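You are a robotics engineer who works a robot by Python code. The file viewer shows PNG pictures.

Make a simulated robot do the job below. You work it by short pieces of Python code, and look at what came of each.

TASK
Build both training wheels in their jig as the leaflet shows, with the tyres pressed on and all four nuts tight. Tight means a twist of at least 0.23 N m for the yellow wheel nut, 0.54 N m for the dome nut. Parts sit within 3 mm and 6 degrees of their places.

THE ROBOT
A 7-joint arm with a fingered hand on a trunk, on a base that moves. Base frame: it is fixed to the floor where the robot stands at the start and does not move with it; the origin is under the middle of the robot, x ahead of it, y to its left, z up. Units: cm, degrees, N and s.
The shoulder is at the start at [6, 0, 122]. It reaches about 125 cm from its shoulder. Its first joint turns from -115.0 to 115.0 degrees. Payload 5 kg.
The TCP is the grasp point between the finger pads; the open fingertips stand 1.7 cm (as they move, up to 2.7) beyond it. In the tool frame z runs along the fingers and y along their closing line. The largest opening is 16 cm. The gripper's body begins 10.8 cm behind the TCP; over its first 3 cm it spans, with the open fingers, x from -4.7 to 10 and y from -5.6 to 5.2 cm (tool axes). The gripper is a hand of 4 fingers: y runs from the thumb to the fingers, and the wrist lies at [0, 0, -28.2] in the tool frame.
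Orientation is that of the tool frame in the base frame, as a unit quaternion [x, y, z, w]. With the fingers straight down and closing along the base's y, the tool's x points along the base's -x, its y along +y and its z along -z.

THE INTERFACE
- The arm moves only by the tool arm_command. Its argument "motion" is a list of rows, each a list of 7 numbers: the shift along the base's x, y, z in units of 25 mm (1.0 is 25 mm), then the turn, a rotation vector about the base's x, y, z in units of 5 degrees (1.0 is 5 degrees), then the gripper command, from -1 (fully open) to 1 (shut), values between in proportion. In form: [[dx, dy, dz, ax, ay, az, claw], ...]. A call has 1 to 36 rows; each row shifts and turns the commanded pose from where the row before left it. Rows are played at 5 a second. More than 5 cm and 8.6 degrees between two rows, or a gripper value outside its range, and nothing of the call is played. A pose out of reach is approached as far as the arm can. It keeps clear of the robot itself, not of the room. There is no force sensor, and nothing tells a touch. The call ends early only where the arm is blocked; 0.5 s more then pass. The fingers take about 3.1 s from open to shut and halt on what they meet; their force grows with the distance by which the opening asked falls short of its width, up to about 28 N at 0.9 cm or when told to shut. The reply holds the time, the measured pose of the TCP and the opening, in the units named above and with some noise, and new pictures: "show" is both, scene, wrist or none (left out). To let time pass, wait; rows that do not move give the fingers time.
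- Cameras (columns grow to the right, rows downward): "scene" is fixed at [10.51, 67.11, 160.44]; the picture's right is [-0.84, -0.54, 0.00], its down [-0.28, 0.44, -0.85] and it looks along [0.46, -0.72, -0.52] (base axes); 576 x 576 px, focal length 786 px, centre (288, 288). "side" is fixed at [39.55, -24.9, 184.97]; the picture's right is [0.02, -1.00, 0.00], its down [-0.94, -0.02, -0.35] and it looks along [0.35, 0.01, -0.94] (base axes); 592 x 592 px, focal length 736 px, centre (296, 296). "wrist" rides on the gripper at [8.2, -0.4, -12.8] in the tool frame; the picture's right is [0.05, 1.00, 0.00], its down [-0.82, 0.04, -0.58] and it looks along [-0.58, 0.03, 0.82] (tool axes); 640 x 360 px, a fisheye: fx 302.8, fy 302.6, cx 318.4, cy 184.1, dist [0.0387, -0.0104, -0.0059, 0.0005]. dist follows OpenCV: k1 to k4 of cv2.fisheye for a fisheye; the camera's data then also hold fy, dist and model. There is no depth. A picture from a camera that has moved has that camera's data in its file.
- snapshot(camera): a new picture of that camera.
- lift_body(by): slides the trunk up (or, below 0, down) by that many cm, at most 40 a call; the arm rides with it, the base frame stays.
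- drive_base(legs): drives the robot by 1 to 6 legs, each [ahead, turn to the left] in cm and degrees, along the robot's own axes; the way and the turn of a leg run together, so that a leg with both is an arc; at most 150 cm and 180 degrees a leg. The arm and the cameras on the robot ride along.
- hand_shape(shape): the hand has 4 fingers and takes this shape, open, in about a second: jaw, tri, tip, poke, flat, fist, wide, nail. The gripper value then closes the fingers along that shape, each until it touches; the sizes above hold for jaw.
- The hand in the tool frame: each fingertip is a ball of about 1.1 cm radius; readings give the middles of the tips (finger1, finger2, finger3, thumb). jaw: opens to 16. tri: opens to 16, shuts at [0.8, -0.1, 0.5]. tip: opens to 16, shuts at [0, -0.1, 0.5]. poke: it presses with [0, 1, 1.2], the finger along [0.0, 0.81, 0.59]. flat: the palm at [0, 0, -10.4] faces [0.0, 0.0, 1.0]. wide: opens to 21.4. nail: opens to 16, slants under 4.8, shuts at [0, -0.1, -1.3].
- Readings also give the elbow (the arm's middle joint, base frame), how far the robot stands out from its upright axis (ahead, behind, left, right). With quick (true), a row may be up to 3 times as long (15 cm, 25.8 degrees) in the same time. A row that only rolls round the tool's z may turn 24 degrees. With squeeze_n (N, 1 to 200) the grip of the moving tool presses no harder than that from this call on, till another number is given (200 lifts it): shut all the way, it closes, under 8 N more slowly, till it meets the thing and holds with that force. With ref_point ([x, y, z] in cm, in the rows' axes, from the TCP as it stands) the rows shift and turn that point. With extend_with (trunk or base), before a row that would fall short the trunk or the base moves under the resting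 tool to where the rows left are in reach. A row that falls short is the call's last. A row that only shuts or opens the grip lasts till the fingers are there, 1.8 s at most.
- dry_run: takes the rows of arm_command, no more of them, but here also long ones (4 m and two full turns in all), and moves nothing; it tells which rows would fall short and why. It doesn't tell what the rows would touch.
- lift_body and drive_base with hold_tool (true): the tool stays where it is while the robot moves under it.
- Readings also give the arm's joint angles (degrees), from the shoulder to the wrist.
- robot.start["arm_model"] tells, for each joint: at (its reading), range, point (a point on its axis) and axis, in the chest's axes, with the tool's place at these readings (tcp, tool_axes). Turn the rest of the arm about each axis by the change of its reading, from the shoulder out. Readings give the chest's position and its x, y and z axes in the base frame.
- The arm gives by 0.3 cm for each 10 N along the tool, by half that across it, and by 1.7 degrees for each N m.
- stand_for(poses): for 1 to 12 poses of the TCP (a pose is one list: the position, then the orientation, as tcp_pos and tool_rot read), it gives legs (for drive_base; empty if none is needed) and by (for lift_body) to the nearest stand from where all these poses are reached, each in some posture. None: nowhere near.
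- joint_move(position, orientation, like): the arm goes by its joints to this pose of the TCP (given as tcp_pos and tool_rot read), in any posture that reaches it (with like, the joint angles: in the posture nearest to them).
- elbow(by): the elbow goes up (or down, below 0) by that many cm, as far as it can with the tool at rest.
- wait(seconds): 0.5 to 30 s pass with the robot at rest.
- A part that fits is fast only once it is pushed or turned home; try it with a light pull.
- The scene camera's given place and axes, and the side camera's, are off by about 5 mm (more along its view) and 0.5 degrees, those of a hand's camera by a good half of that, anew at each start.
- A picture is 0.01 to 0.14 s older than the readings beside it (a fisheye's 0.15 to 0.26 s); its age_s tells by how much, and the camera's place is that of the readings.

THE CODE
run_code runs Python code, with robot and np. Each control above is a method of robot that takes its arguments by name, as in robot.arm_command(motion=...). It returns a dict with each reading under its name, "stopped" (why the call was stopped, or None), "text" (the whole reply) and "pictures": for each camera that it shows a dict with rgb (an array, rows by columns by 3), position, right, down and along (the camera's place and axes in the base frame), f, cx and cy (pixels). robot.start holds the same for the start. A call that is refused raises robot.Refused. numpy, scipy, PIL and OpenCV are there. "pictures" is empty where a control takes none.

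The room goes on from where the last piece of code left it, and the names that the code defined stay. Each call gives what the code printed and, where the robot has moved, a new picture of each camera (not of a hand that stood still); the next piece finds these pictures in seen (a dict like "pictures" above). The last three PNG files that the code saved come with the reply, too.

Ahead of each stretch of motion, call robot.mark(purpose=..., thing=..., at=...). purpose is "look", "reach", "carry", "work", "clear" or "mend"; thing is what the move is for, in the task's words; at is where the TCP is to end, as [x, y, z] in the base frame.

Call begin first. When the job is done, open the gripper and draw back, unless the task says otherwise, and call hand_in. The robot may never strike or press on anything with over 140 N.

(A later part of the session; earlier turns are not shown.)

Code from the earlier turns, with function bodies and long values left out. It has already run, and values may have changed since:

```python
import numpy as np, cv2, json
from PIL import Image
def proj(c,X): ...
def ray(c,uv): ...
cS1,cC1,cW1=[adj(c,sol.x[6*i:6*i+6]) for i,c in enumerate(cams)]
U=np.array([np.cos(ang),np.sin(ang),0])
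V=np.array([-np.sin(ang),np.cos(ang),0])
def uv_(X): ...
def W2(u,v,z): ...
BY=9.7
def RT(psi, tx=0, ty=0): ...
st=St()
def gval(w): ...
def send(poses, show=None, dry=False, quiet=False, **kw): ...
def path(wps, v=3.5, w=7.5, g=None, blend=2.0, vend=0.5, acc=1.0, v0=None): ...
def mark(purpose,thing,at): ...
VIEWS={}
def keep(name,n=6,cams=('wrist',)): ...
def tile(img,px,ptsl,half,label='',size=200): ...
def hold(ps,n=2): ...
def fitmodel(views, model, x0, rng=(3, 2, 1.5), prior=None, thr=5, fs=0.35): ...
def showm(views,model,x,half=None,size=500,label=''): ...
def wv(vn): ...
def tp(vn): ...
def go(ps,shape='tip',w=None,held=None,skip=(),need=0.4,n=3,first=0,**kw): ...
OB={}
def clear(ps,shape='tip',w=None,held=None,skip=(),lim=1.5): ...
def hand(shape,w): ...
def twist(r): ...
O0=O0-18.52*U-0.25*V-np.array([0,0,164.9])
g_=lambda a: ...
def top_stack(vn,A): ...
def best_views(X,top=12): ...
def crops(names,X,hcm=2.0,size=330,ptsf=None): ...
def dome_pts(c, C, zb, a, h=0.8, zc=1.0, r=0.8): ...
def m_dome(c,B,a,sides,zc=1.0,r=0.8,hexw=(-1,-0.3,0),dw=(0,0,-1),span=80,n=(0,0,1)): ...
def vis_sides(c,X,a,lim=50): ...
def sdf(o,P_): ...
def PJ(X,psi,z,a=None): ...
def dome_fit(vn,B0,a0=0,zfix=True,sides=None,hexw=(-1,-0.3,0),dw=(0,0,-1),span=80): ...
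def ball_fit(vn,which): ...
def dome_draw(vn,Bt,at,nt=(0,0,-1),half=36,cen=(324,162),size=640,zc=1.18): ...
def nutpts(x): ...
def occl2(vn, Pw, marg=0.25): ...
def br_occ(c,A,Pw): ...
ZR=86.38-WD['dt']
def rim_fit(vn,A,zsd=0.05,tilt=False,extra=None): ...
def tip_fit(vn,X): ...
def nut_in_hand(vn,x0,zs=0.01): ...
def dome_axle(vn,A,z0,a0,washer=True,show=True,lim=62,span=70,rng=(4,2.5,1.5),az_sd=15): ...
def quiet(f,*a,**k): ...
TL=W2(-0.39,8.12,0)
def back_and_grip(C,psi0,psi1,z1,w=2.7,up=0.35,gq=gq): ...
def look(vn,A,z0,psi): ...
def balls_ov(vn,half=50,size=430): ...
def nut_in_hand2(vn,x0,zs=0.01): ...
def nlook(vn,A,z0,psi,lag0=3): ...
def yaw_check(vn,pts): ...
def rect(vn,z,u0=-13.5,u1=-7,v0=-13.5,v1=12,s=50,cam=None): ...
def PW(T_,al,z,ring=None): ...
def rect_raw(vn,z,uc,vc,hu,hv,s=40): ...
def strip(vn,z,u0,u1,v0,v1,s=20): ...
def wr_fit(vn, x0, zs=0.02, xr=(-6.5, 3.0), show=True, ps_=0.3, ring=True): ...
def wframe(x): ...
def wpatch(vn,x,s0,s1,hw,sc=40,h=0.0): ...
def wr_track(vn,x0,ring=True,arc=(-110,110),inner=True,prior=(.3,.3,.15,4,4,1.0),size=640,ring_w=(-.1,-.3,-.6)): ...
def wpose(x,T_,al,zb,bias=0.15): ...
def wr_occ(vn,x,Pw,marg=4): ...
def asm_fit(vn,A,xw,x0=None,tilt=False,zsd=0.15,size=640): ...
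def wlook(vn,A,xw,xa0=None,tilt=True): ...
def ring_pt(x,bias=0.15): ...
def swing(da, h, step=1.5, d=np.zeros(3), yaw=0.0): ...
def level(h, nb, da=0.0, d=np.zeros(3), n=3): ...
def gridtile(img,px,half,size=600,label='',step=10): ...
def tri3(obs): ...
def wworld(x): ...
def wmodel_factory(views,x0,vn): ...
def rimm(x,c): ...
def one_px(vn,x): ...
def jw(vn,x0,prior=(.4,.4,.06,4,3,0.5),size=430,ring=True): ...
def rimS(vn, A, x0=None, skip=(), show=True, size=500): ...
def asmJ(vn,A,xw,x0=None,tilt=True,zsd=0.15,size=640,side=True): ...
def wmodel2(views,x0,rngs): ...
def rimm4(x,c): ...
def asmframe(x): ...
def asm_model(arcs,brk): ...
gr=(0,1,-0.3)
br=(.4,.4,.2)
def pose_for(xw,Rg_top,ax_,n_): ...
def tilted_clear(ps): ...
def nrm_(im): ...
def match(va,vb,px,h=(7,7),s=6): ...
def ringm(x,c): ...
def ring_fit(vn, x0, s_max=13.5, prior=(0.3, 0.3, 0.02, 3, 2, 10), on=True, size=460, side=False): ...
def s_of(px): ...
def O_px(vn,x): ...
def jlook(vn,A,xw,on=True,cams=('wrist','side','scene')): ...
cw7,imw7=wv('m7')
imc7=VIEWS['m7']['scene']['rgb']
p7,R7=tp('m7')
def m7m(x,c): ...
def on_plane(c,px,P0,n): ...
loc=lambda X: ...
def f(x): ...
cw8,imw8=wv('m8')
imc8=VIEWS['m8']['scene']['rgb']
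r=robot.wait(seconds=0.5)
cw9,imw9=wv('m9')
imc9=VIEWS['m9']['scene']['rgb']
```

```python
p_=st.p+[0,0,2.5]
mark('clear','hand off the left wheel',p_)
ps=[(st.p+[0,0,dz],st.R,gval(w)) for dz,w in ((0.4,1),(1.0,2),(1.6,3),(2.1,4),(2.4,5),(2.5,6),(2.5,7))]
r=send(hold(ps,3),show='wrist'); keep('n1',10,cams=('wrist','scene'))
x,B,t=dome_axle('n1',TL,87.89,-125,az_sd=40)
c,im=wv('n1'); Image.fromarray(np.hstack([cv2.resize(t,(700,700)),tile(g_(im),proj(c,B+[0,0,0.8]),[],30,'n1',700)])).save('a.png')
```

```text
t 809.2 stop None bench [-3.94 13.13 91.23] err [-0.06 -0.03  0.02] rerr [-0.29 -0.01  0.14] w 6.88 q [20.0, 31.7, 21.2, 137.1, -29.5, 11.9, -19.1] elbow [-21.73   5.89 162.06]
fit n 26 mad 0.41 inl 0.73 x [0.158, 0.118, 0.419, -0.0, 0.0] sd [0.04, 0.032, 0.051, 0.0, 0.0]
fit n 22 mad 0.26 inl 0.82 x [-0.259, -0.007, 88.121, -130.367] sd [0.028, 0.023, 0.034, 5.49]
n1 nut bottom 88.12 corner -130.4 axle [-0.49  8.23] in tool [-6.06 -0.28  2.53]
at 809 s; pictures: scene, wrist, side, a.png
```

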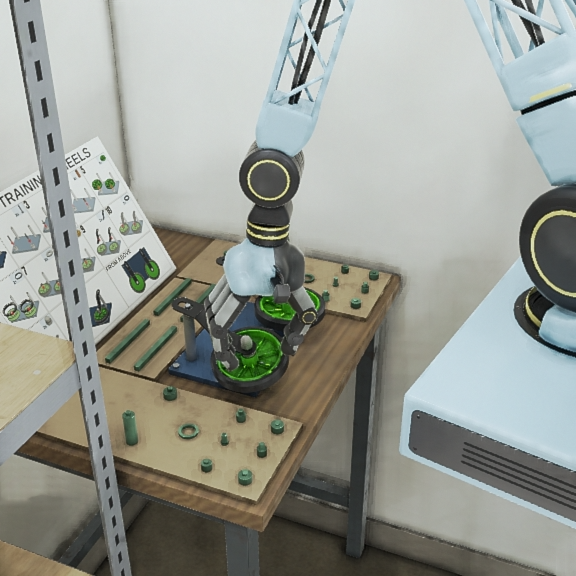

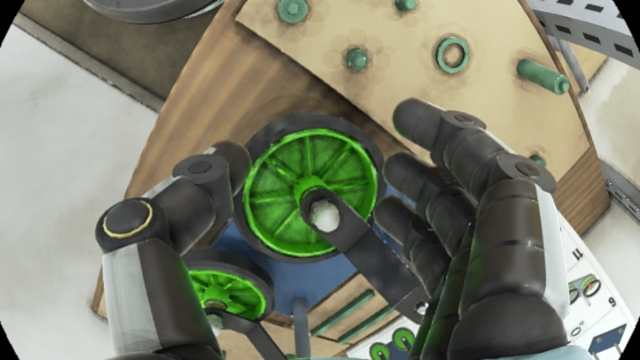

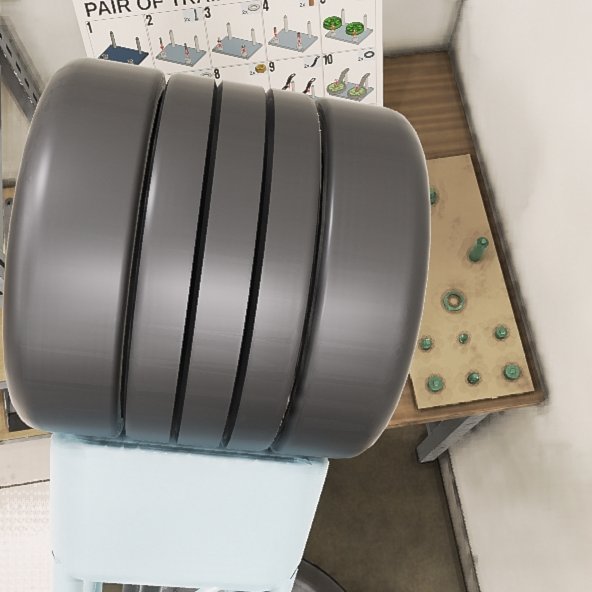

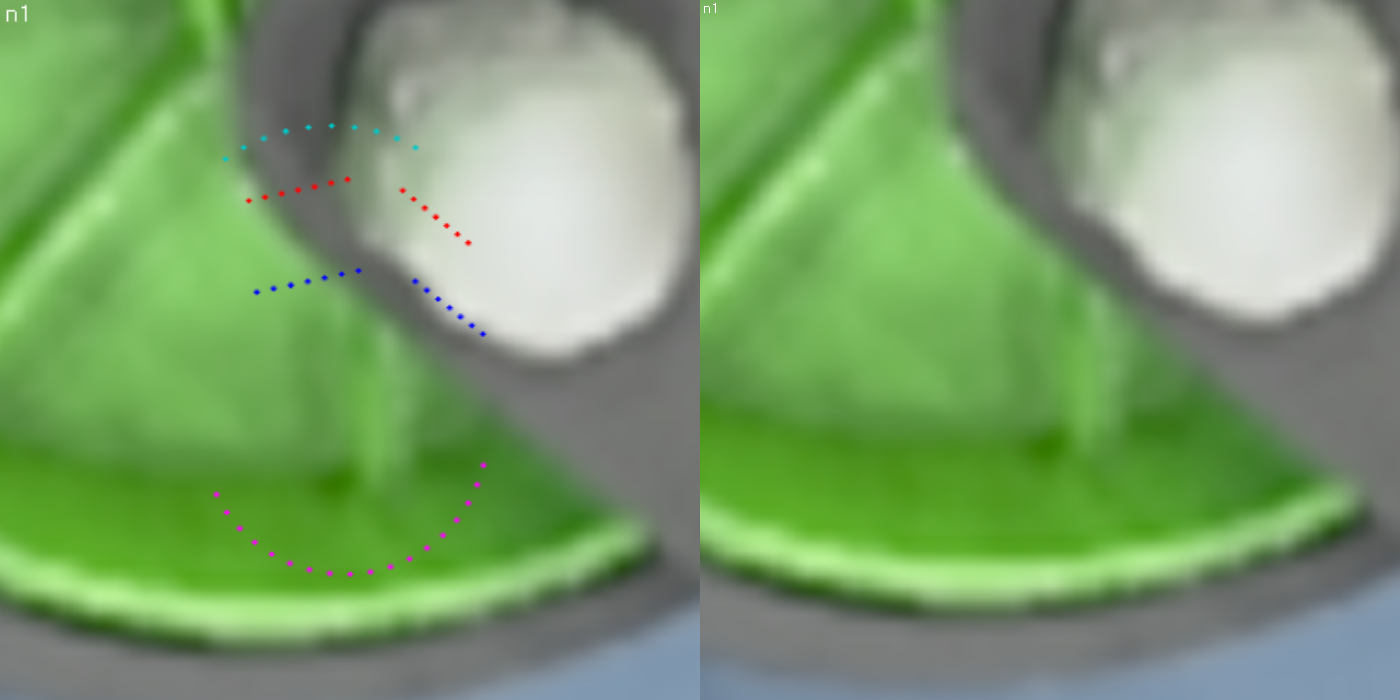

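```python
cwn,imwn=wv('n1'); imcn=VIEWS['n1']['scene']['rgb']
arcs={'w':[('o',190,345),('i',45,190)],'c':[('o',215,300),('i',75,170)]}
brk2={'w':[(1,0.3,3.8,87.66,gr),(-1,0.3,3.8,87.66,gr)],'c':[(1,9.2,12.0,91.7,br),(-1,9.2,12.0,91.7,br)]}
views=[(cwn,imwn),(cC1,imcn)]; m=asm_model(arcs,brk2)
xA=fitmodel(views,m,[-0.47,9.2,86.1,-16,-1,-13],prior=[.3,.3,.3,5,5,5],rng=(5,3,1.5),thr=4)
t=showm(views,m,xA,size=700); Image.fromarray(np.hstack(t)).save('a.png')
Qa,Fa=asmframe(xA); print('nut',uv_(Fa(0,0,88.3)),'dome top',uv_(Fa(0,0,89.9)),'head',uv_(Fa(0,0,81.7)),'tyre low',uv_(Fa(0,5.9,83.3)))
Image.fromarray(np.hstack([tile(g_(imwn),proj(cwn,Fa(0,0,88.6)[0]),[],28,'n1',700),tile(g_(imcn),proj(cC1,Fa(0,0,88.6)[0]),[],18,'n1',700)])).save('b.png')
print(OB['sockL'])
```

```text
fit n 189 mad 0.21 inl 0.85 x [-0.362, 9.106, 86.126, -15.481, -0.324, -11.597] sd [0.011, 0.012, 0.02, 0.213, 0.247, 0.331]
nut [[-0.31  9.73 88.4 ]] dome top [[-0.28 10.16 89.94]] head [[-0.45  7.98 82.04]] tyre low [[ 0.76 13.97 82.02]]
('c', array([-0.48,  8.12, 83.16]), 1.75, np.float64(0.0))
at 809 s; pictures: a.png, b.png
```

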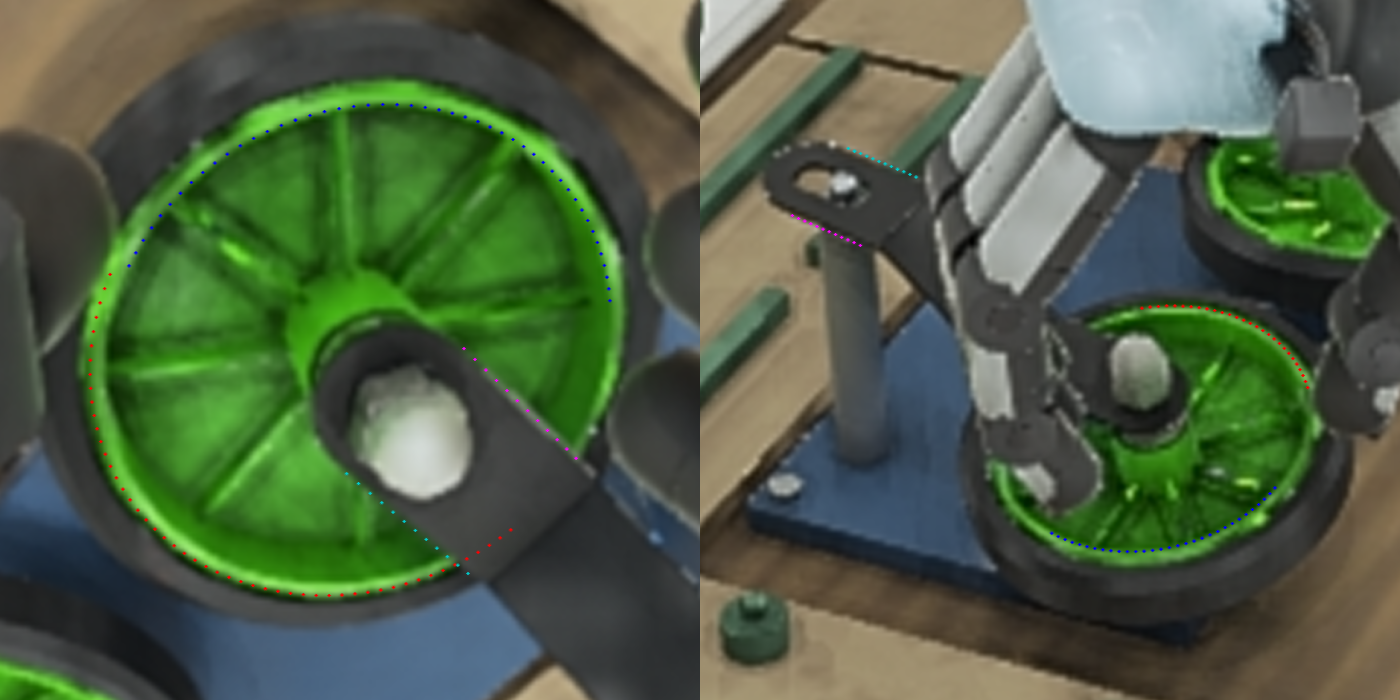

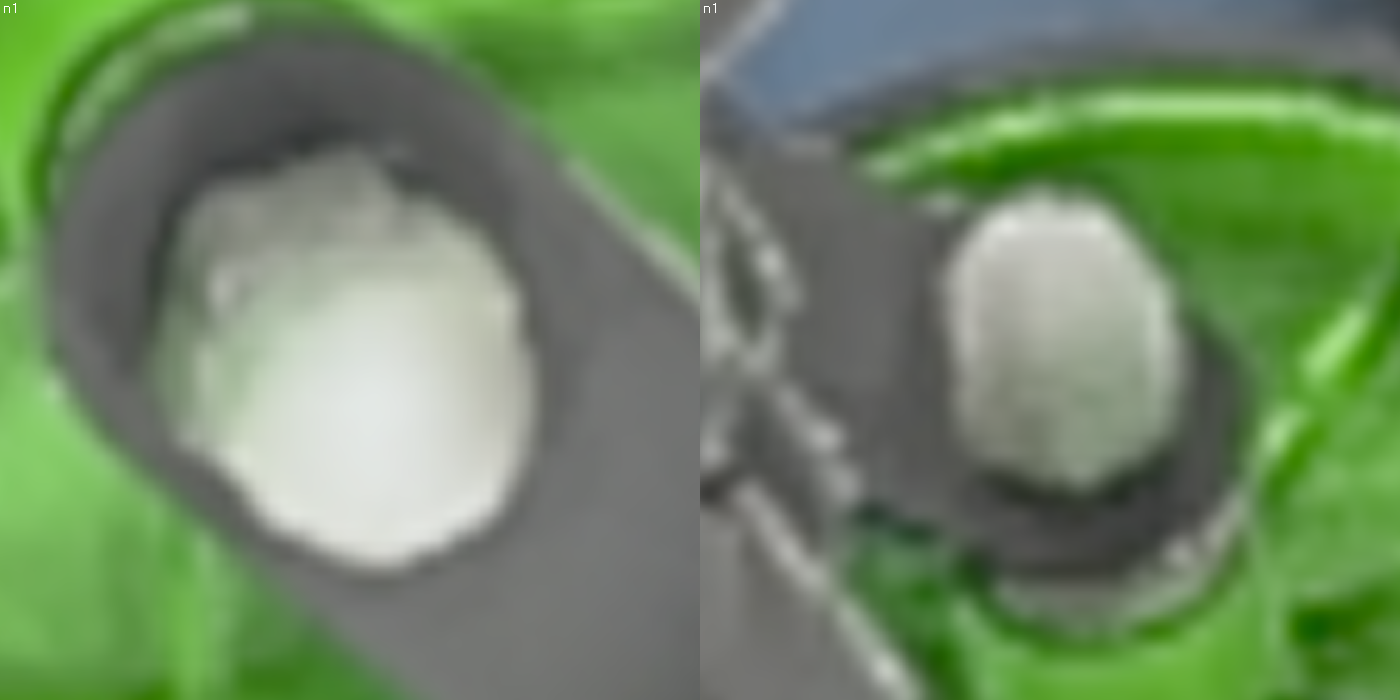

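```python
def hex_overlay(c,im,F,a0,half=28,size=460,off=(0,0),label=''):
    th=np.radians(a0+60*np.arange(7)); pts=[]
    for z in (87.92,88.62):
        P_=F(off[0]+0.975*np.cos(th),off[1]+0.975*np.sin(th),np.full(7,z)); pts.append(proj(c,P_))
    return tile(g_(im),proj(c,F(0,0,88.6)[0]),pts,half,label+'%d'%a0,size)
ts=[hex_overlay(cwn,imwn,Fa,a) for a in (-108,-118,-128,-138,-148,-158)]
Image.fromarray(np.vstack([np.hstack(ts[:3]),np.hstack(ts[3:])])).save('a.png')
ts=[hex_overlay(cC1,imcn,Fa,a,half=14) for a in (-108,-118,-128,-138,-148,-158)]
Image.fromarray(np.vstack([np.hstack(ts[:3]),np.hstack(ts[3:])])).save('b.png')
```

```text
at 809 s; pictures: a.png, b.png
```

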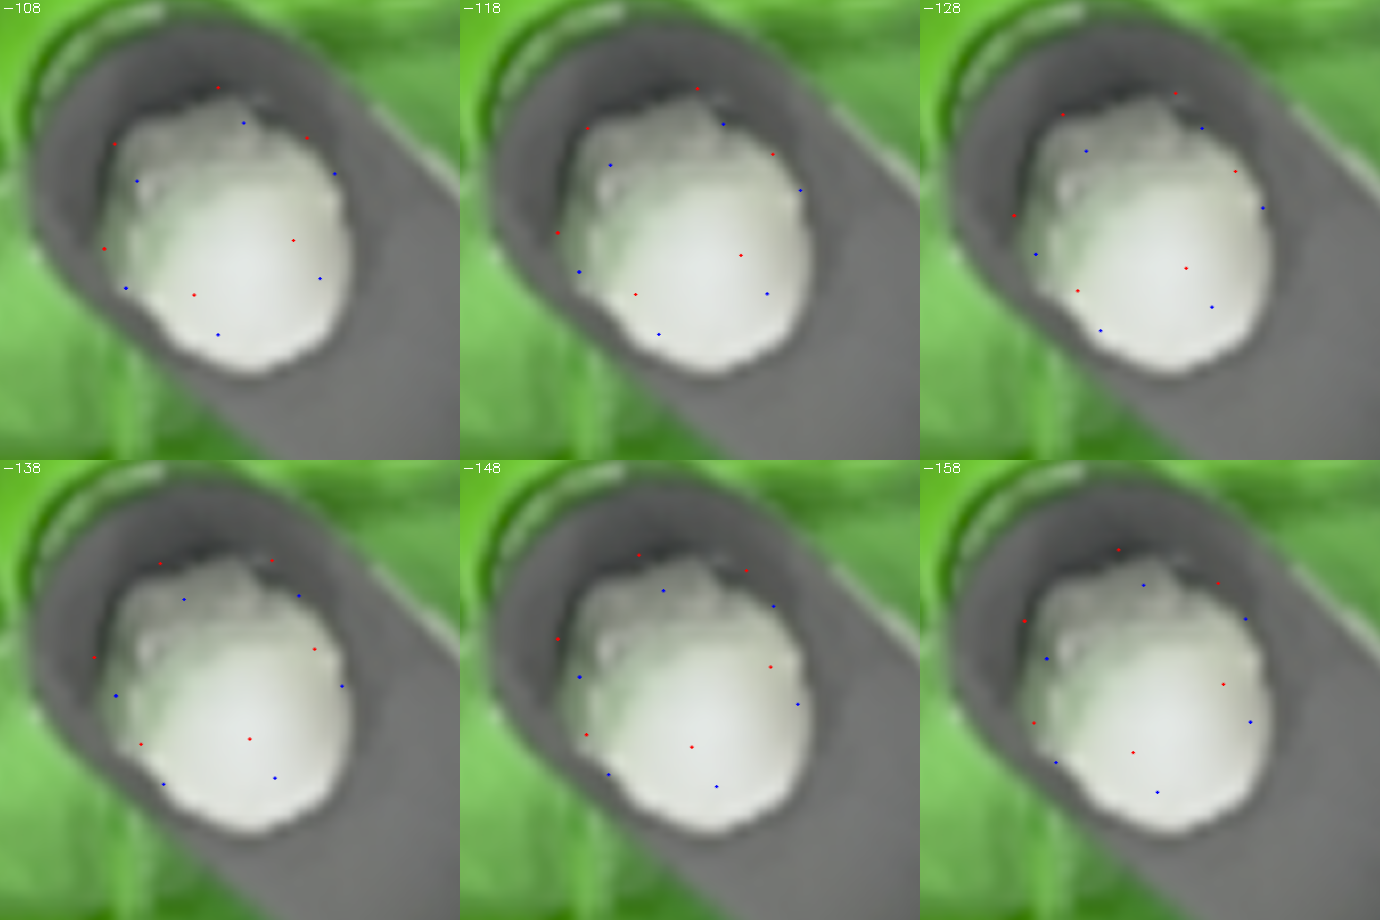

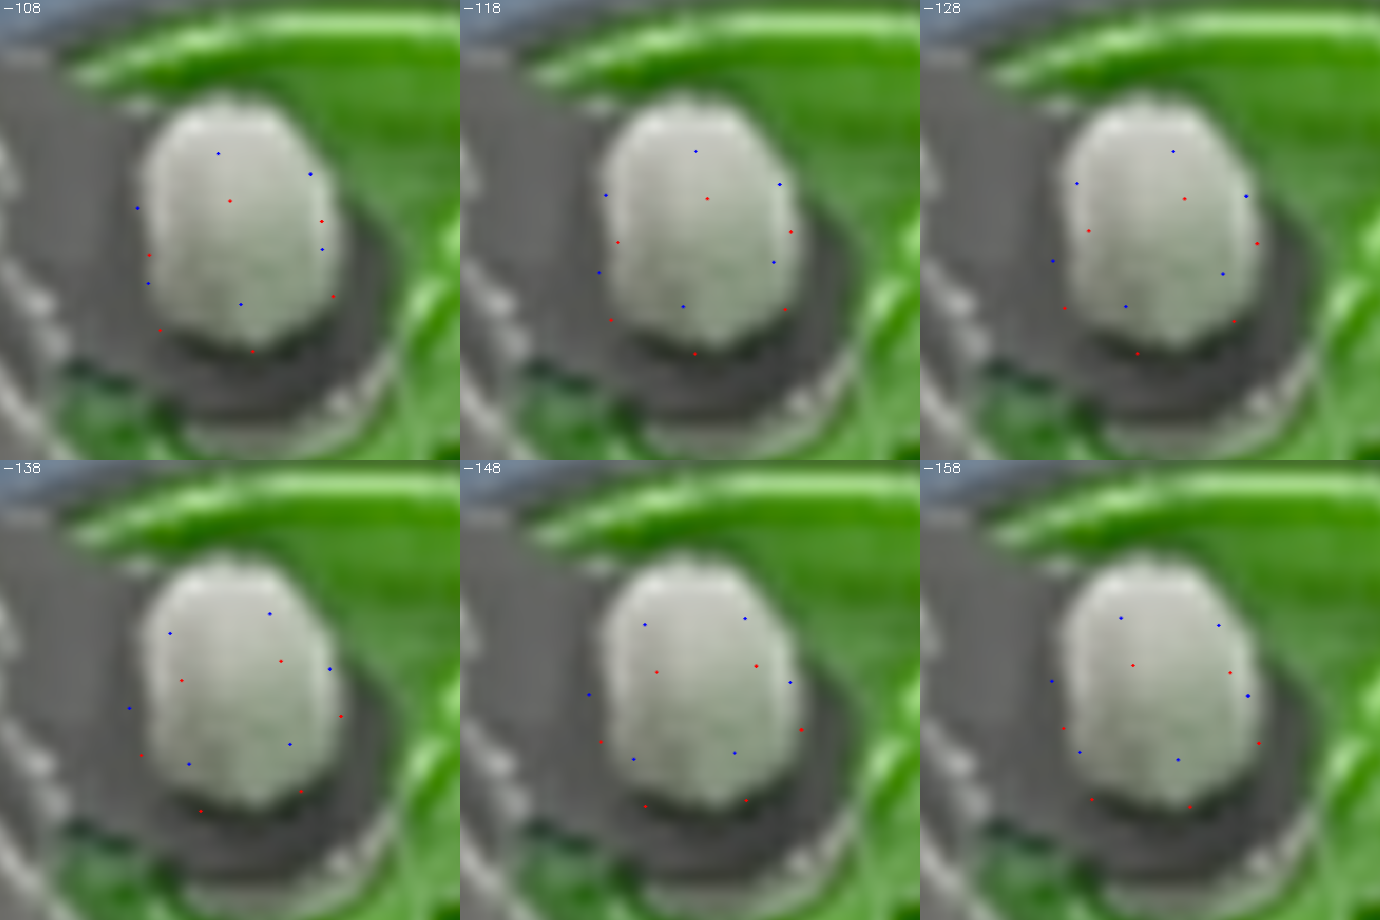

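```python
f3=np.array(VIEWS['n1']['r']['fingertips'][2]); print(f3, uv_(st.p+st.R.apply(f3)))
R_=RT(-55); tipat=lambda u,v,z:W2(u,v,z)-R_.apply(f3)
pa=tipat(-0.3,12.45,89.6); pb=tipat(-0.3,12.2,88.95); pc=tipat(-0.36,10.22,88.95)
ps=path([(pa,R_),(pb,R_)],v=1.2,acc=0.4,blend=0.4,vend=0.3)
n1=len(ps); ps+=[(pb+(pc-pb)*f,R_,st.g) for f in np.linspace(0,1,8)[1:]]
Ca=W2(*xA[:3])
for i,(p,R,g) in enumerate(ps[:n1]):
    nm,S=hand('jaw',6.9); P_=p+R.apply(S[:,:3]); L=uv_(TL*[1,1,0]+[0,0,ZR]+Qa.inv().apply(P_-Ca)); r_=np.hypot(L[:,0]-uv_(TL)[0],L[:,1]-uv_(TL)[1])
    D={'rim':np.hypot(r_-5.0,L[:,2]-85.95)-0.1,'nut':np.hypot(r_,np.maximum(L[:,2]-89.07,0))-0.85,**{k:sdf(OB[k],L) for k in ('BLoL','BSL','BHiL')}}
    print(i,{k:round(float((d-S[:,3]).min()),2) for k,d in D.items()})
print(clear(ps[-1:],'jaw',6.9,skip=('asmL',))[:6], uv_(pc))
```

```text
[-3.    4.49  0.59] [ 1.55 13.33 90.98]
0 {'rim': 3.58, 'nut': 1.97, 'BLoL': 2.99, 'BSL': 4.33, 'BHiL': 6.15}
1 {'rim': 3.77, 'nut': 1.3, 'BLoL': 2.35, 'BSL': 4.31, 'BHiL': 6.5}
2 {'rim': 3.68, 'nut': 0.66, 'BLoL': 1.58, 'BSL': 4.41, 'BHiL': 6.85}
3 {'rim': 3.13, 'nut': 0.39, 'BLoL': 1.03, 'BSL': 4.26, 'BHiL': 6.78}
4 {'rim': 2.95, 'nut': 0.33, 'BLoL': 0.85, 'BSL': 4.19, 'BHiL': 6.72}
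[((0.03, 'f13', 0), 'domeLa'), ((0.31, 'f13', 0), 'BLoL'), ((0.51, 'f13', 0), 'axleL'), ((0.75, 'f13', 0), 'nutL')] [-5.76 10.1  89.54]
at 809 s; pictures: none, as the robot has not moved
```

```python
mark('mend','left wheel upright in its socket',pc)
t=send(ps,dry=True); assert t.startswith('every row')
r=send(hold(ps,3),show='wrist'); keep('n2',10,cams=('wrist','scene')); print(r['fingertips'],twist(r))
cwn,imwn=wv('n2'); imcn=VIEWS['n2']['scene']['rgb']
Image.fromarray(np.hstack([tile(g_(imwn),proj(cwn,TL+[0,0,87]),[],110,'n2',700),tile(g_(imcn),proj(cC1,W2(4,8,88)),[],60,'n2',700)])).save('a.png')
```

```text
t 812.3 stop None bench [-5.9  10.02 89.57] err [-0.13 -0.11  0.03] rerr [ 0.26  0.22 -0.07] w 6.89 q [14.9, 33.0, 13.9, 136.8, -33.2, 13.3, -16.2] elbow [-19.71   7.12 161.71]
[[2.96, 4.52, 0.56], [0.04, 4.51, 0.57], [-3.0, 4.49, 0.59], [-0.08, -4.68, 0.4]] [ 0.34  0.23 -0.13]
at 812 s; pictures: scene, wrist, side, a.png
```

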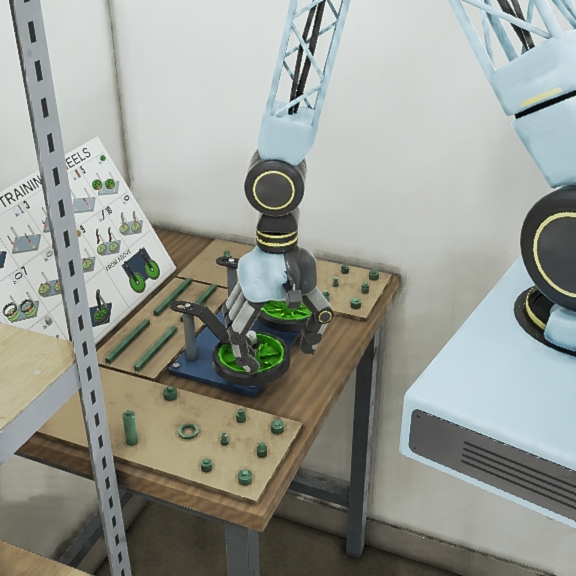

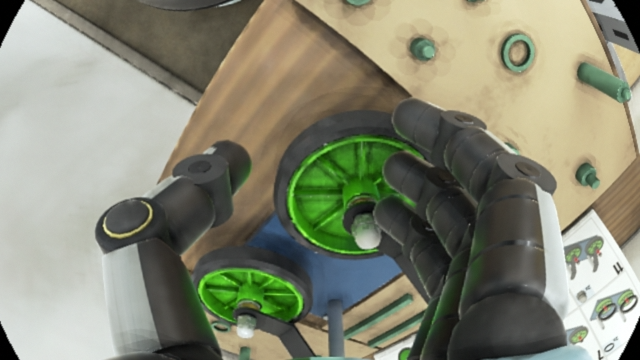

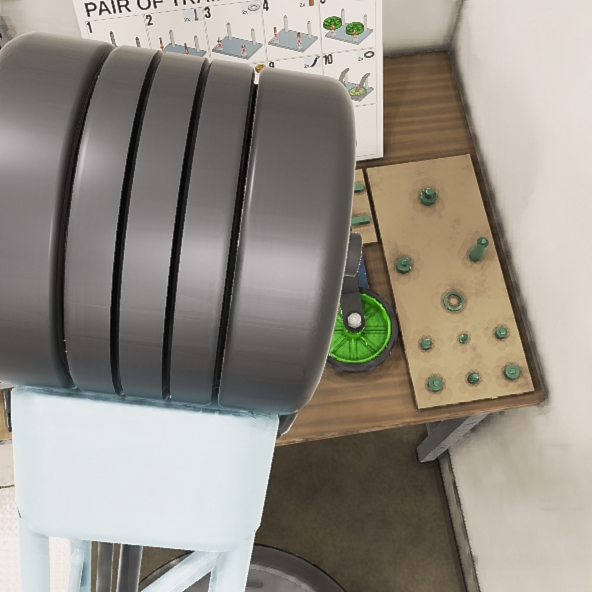

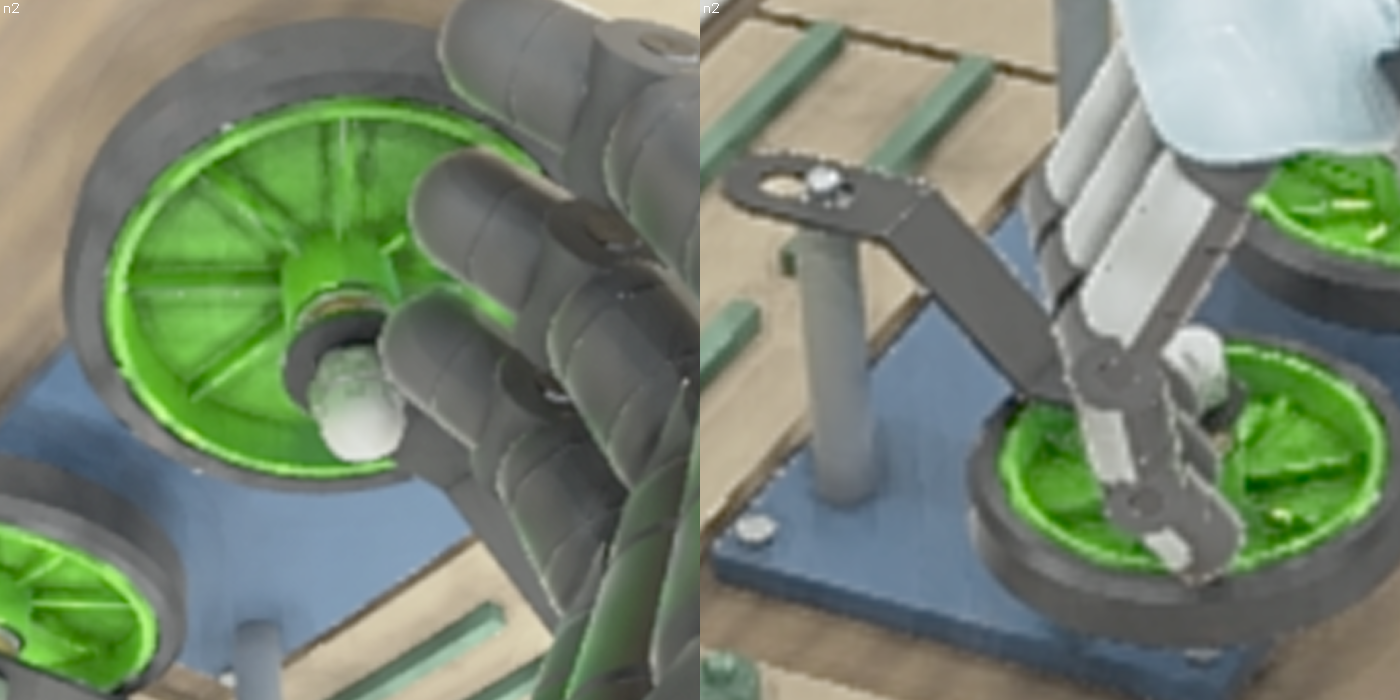

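```python
p_=st.p+1.2*V+[0,0,3.0]
mark('clear','hand off the left wheel',p_)
ps=[(st.p+dv*V+[0,0,dz],st.R,st.g) for dv,dz in ((0.3,0.1),(0.6,0.7),(0.9,1.6),(1.1,2.5),(1.2,3.0))]
r=send(hold(ps,3),show='wrist'); keep('n3',12,cams=('wrist','scene'))
cwn,imwn=wv('n3'); imcn=VIEWS['n3']['scene']['rgb']
arcs={'w':[('o',195,300),('i',90,190)],'c':[('o',215,290),('i',130,170)]}
brk2={'w':[(-1,0.3,3.0,87.66,gr)],'c':[(1,9.2,12.0,91.7,br),(-1,9.2,12.0,91.7,br)]}
views=[(cwn,imwn),(cC1,imcn)]; m=asm_model(arcs,brk2)
xA=fitmodel(views,m,[-0.42,8.12,85.95,0,0,0],prior=[.3,.3,.3,3,3,1],rng=(4,2.5,1.5),thr=4)
t=showm(views,m,xA,size=700); Image.fromarray(np.hstack(t)).save('a.png')
Qa,Fa=asmframe(xA)
ts=[hex_overlay(cwn,imwn,Fa,a,half=24) for a in (-108,-116,-124,-132,-142,-155)]
Image.fromarray(np.vstack([np.hstack(ts[:3]),np.hstack(ts[3:])])).save('b.png')
x,B,t=dome_axle('n3',TL,87.89,-118,az_sd=40); Image.fromarray(t).save('c.png')
```

```text
t 814.0 stop None bench [-5.82 11.26 92.49] err [-0.06 -0.05 -0.05] rerr [ 0.27  0.17 -0.08] w 6.89 q [17.2, 29.3, 18.2, 137.3, -30.3, 17.1, -17.5] elbow [-22.33   7.78 163.8 ]
fit n 135 mad 0.18 inl 0.89 x [-0.508, 8.365, 86.06, 0.271, 0.341, -0.219] sd [0.017, 0.021, 0.042, 0.264, 0.345, 0.698]
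fit n 53 mad 0.12 inl 0.98 x [-0.059, 0.204, 0.008, -0.0, 0.0] sd [0.013, 0.021, 0.034, 0.0, 0.0]
fit n 51 mad 0.16 inl 0.86 x [-0.018, -0.039, 87.995, -122.446] sd [0.015, 0.014, 0.024, 3.21]
n3 nut bottom 88.00 corner -122.4 axle [-0.47  8.28] in tool [-5.53  2.68  4.46]
at 814 s; pictures: scene, wrist, side, a.png, b.png, c.png
```

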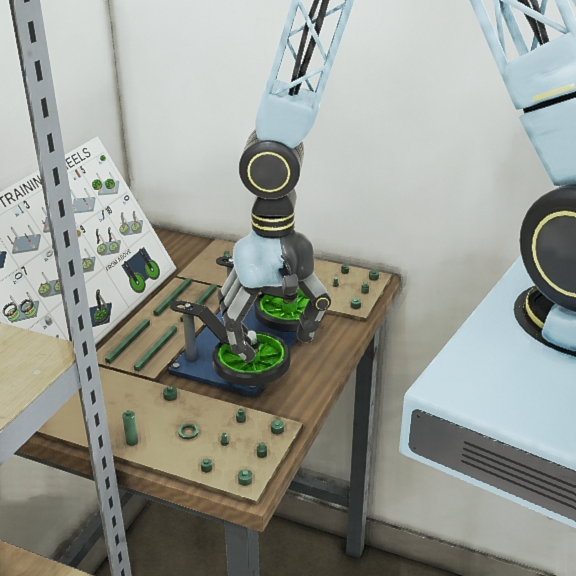

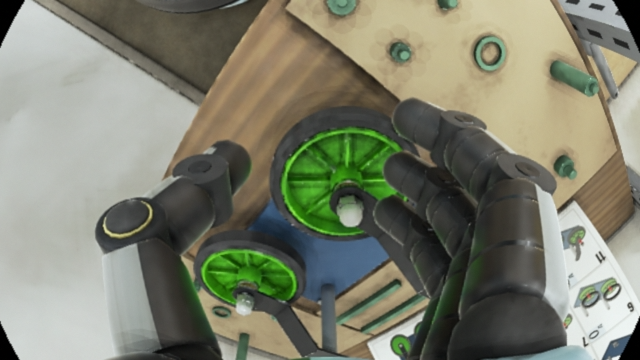

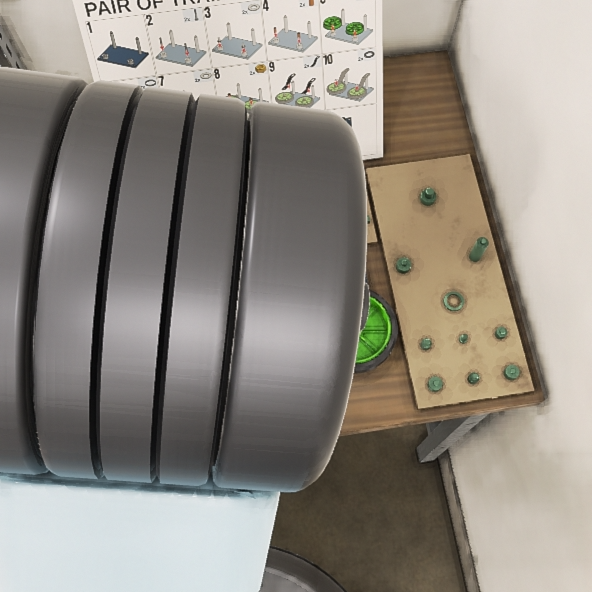

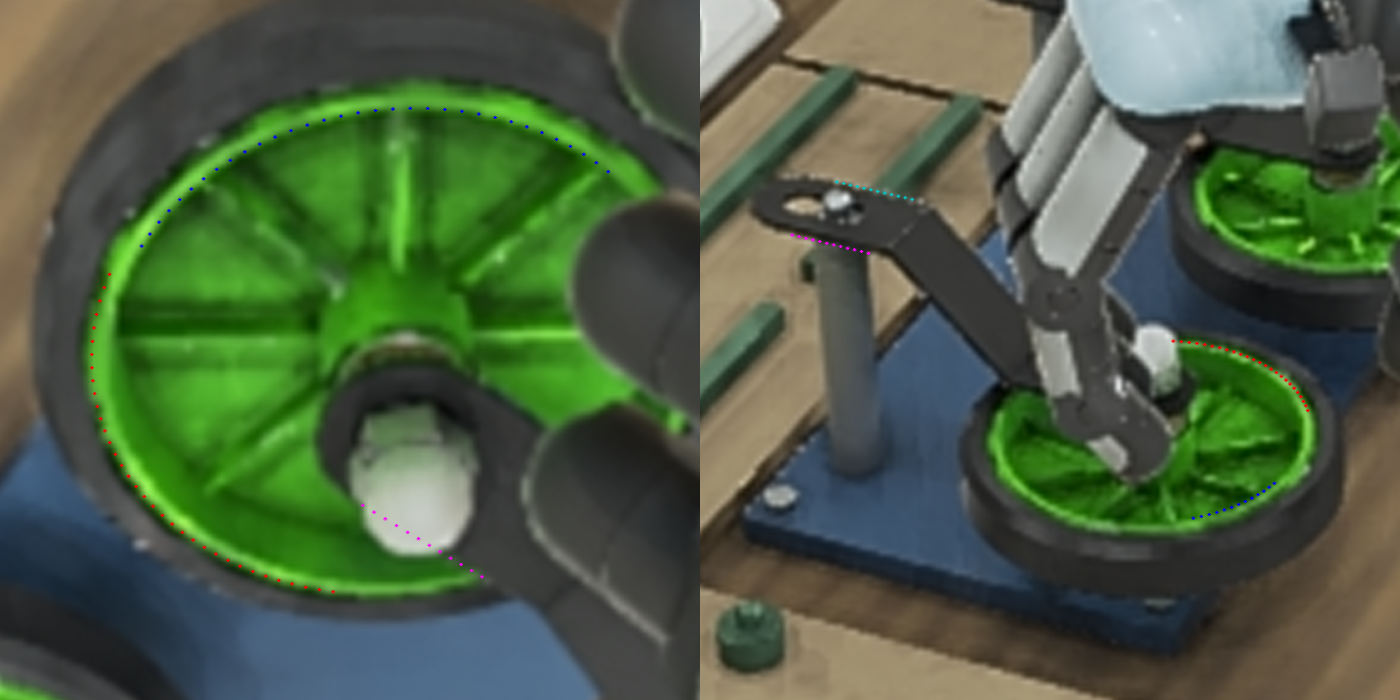

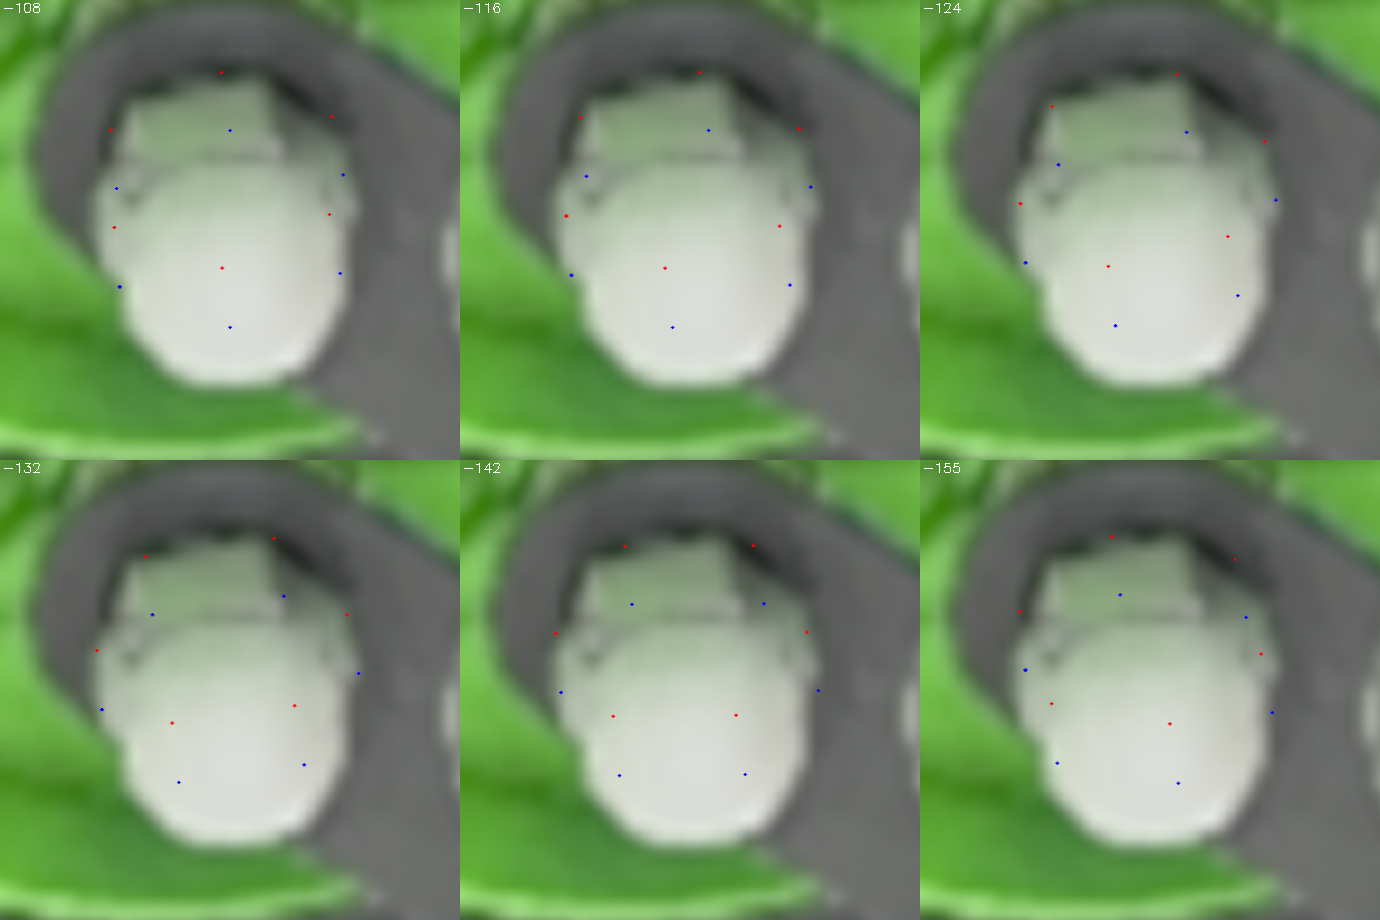

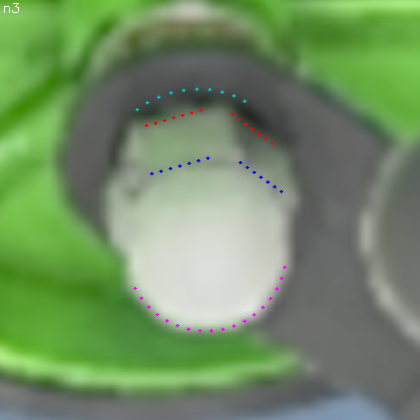

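```python
for z in (100,105,110,115):
    for px in ((405,398),(402,450),(520,262),(576,525)):
        d=ray(cC1,np.array(px,float)); X=cC1['pos']+d*((z-cC1['pos'][2])/d[2]); print(z,px,np.round(X,1),np.round(uv_(X),1))
for (u,v,z,psi,ty) in ((-16,33,100,-55,25),(-16,33,100,-55,-25),(-14,36,100,-50,20),(-14,36,100,-50,-20)):
    R_=RT(psi,0,ty); ps=path([(W2(u,v,z),R_)],v=4,w=7); t=send(ps,dry=True); al=R_.apply([-0.58,0.03,0.82])
    print((u,v,z,psi,ty),'looks along',np.round([al@U,al@V,al[2]],2),'cam',uv_(W2(u,v,z)+R_.apply([8.2,-0.4,-12.8])),t[:900])
```

```text
100 (405, 398) [ 37.5  -2.7 100. ] [-29.8  27.  100. ]
100 (402, 450) [ 33.9   5.6 100. ] [-31.9  35.8 100. ]
100 (520, 262) [ 36.4 -42.6 100. ] [-37.6 -12.1 100. ]
100 (576, 525) [ 14.8   6.1 100. ] [-50.7  39.5 100. ]
105 (405, 398) [ 35.2   3.  105. ] [-31.1  33.  105. ]
105 (402, 450) [ 32.   10.7 105. ] [-33.   41.1 105. ]
105 (520, 262) [ 34.2 -33.5 105. ] [-38.2  -2.8 105. ]
105 (576, 525) [ 14.4  11.1 105. ] [-50.2  44.5 105. ]
110 (405, 398) [ 33.    8.8 110. ] [-32.3  39.1 110. ]
110 (402, 450) [ 30.   15.8 110. ] [-34.1  46.5 110. ]
110 (520, 262) [ 32.1 -24.5 110. ] [-38.8   6.5 110. ]
110 (576, 525) [ 14.   16.2 110. ] [-49.7  49.6 110. ]
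115 (405, 398) [ 30.7  14.5 115. ] [-33.6  45.2 115. ]
115 (402, 450) [ 28.   20.8 115. ] [-35.1  51.8 115. ]
115 (520, 262) [ 29.9 -15.4 115. ] [-39.4  15.8 115. ]
115 (576, 525) [ 13.7  21.2 115. ] [-49.3  54.6 115. ]
(-16, 33, 100, -55, 25) looks along [ 0.13 -0.13 -0.99] cam [-17.49  34.43 115.07] every row is in reach
fingertips at the last pose, as now bent (base frame): [[51.2, 10.7, 100.7], [53.1, 8.8, 99.4], [55.1, 6.9, 98.1], [46.7, 2.3, 99.6]]
(-16, 33, 100, -55, -25) looks along [ 0.52 -0.7  -0.5 ] cam [-23.69  43.29 108.14] would fall short: row 5, 6, 7, 8, 9 (row 5: joint 4 at its end (1 is at the shoulder); short by 4.0 cm and 4.0 degrees; the last pose is in reach with the trunk moved by -10.0 cm; with extend_with the robot looks for a place from which the rows are in reach)
fingertips at the last pose, as now bent (base frame): [[51.6, 10.4, 98.1], [53.5, 8.5, 99.4], [55.4, 6.5, 100.6], [46.9, 2.0, 99.6]]
(-14, 36, 100, -50, 20) looks along [ 0.19 -0.18 -0.97] cam [-16.45  38.29 114.83] every row is in reach
fingertips at the last pose, as now bent (base frame): [[52.2, 14.2, 100.4], [54.3, 12.3, 99.4], [56.5, 10.5, 98.3], [48.5, 5.3, 99.5]]
(-14, 36, 100, -50, -20) looks along [ 0.55 -0.61 -0.57] cam [-22.07  45.   109.22] would fall short: row 6 (row 6: joint 4 at its end (1 is at the shoulder); short by 1.0 cm and 1.0 degrees; another posture of the arm reaches the last pose; with extend_with the robot looks for a place from which the rows are in reach)
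fingertips at the last pose, as now bent (base frame): [[52.5, 13.9, 98.3], [54.6, 12.1, 99.4], [56.8, 10.3, 100.4], [48.7, 5.1, 99.6]]
at 814 s; pictures: scene, wrist, side
```

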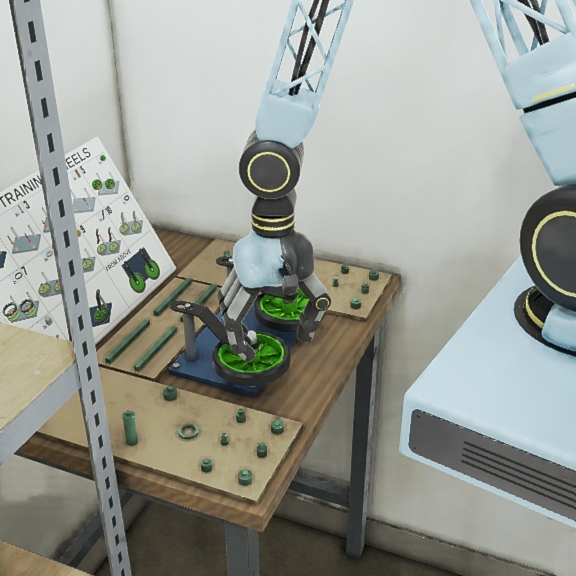

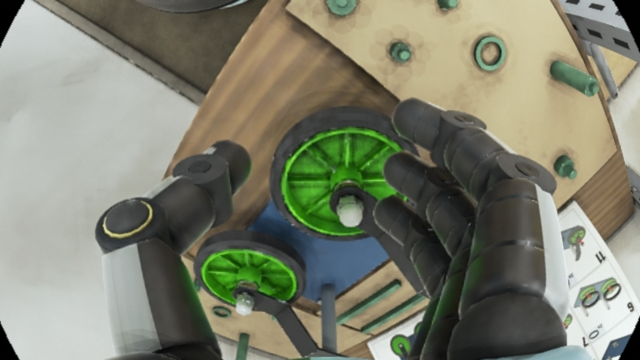

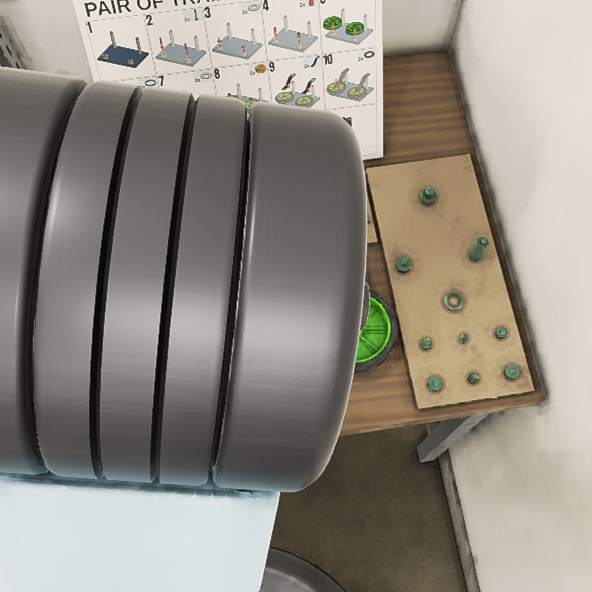

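```python
R_=RT(-50,0,25); pl=W2(-17,36,100)
mark('look','dropped wrench on the floor',pl)
ps=path([(st.p+[0,0,3]+2*V,st.R),(pl,R_)],v=3.5,w=6)
ps=[(p,R,max(-1,st.g-0.13*(i+1))) for i,(p,R,g) in enumerate(ps)]
r=go(ps,'jaw',need=1.0,n=3); keep('n4',8,cams=('wrist','side','scene'))
Image.fromarray(cv2.resize(g_(VIEWS['n4']['wrist']['rgb']),None,fx=2,fy=2,interpolation=cv2.INTER_CUBIC)).save('a.png')
```

```text
12 rows []
t 817.1 stop None bench [-16.85  36.1  100.01] err [0.13 0.12 0.01] rerr [ 0.11 -0.4   0.33] w 16.01 q [25.7, 29.5, 53.1, 142.1, -1.4, 30.1, -24.0] elbow [-24.42   6.55 164.46]
at 817 s; pictures: scene, wrist, side, a.png
```

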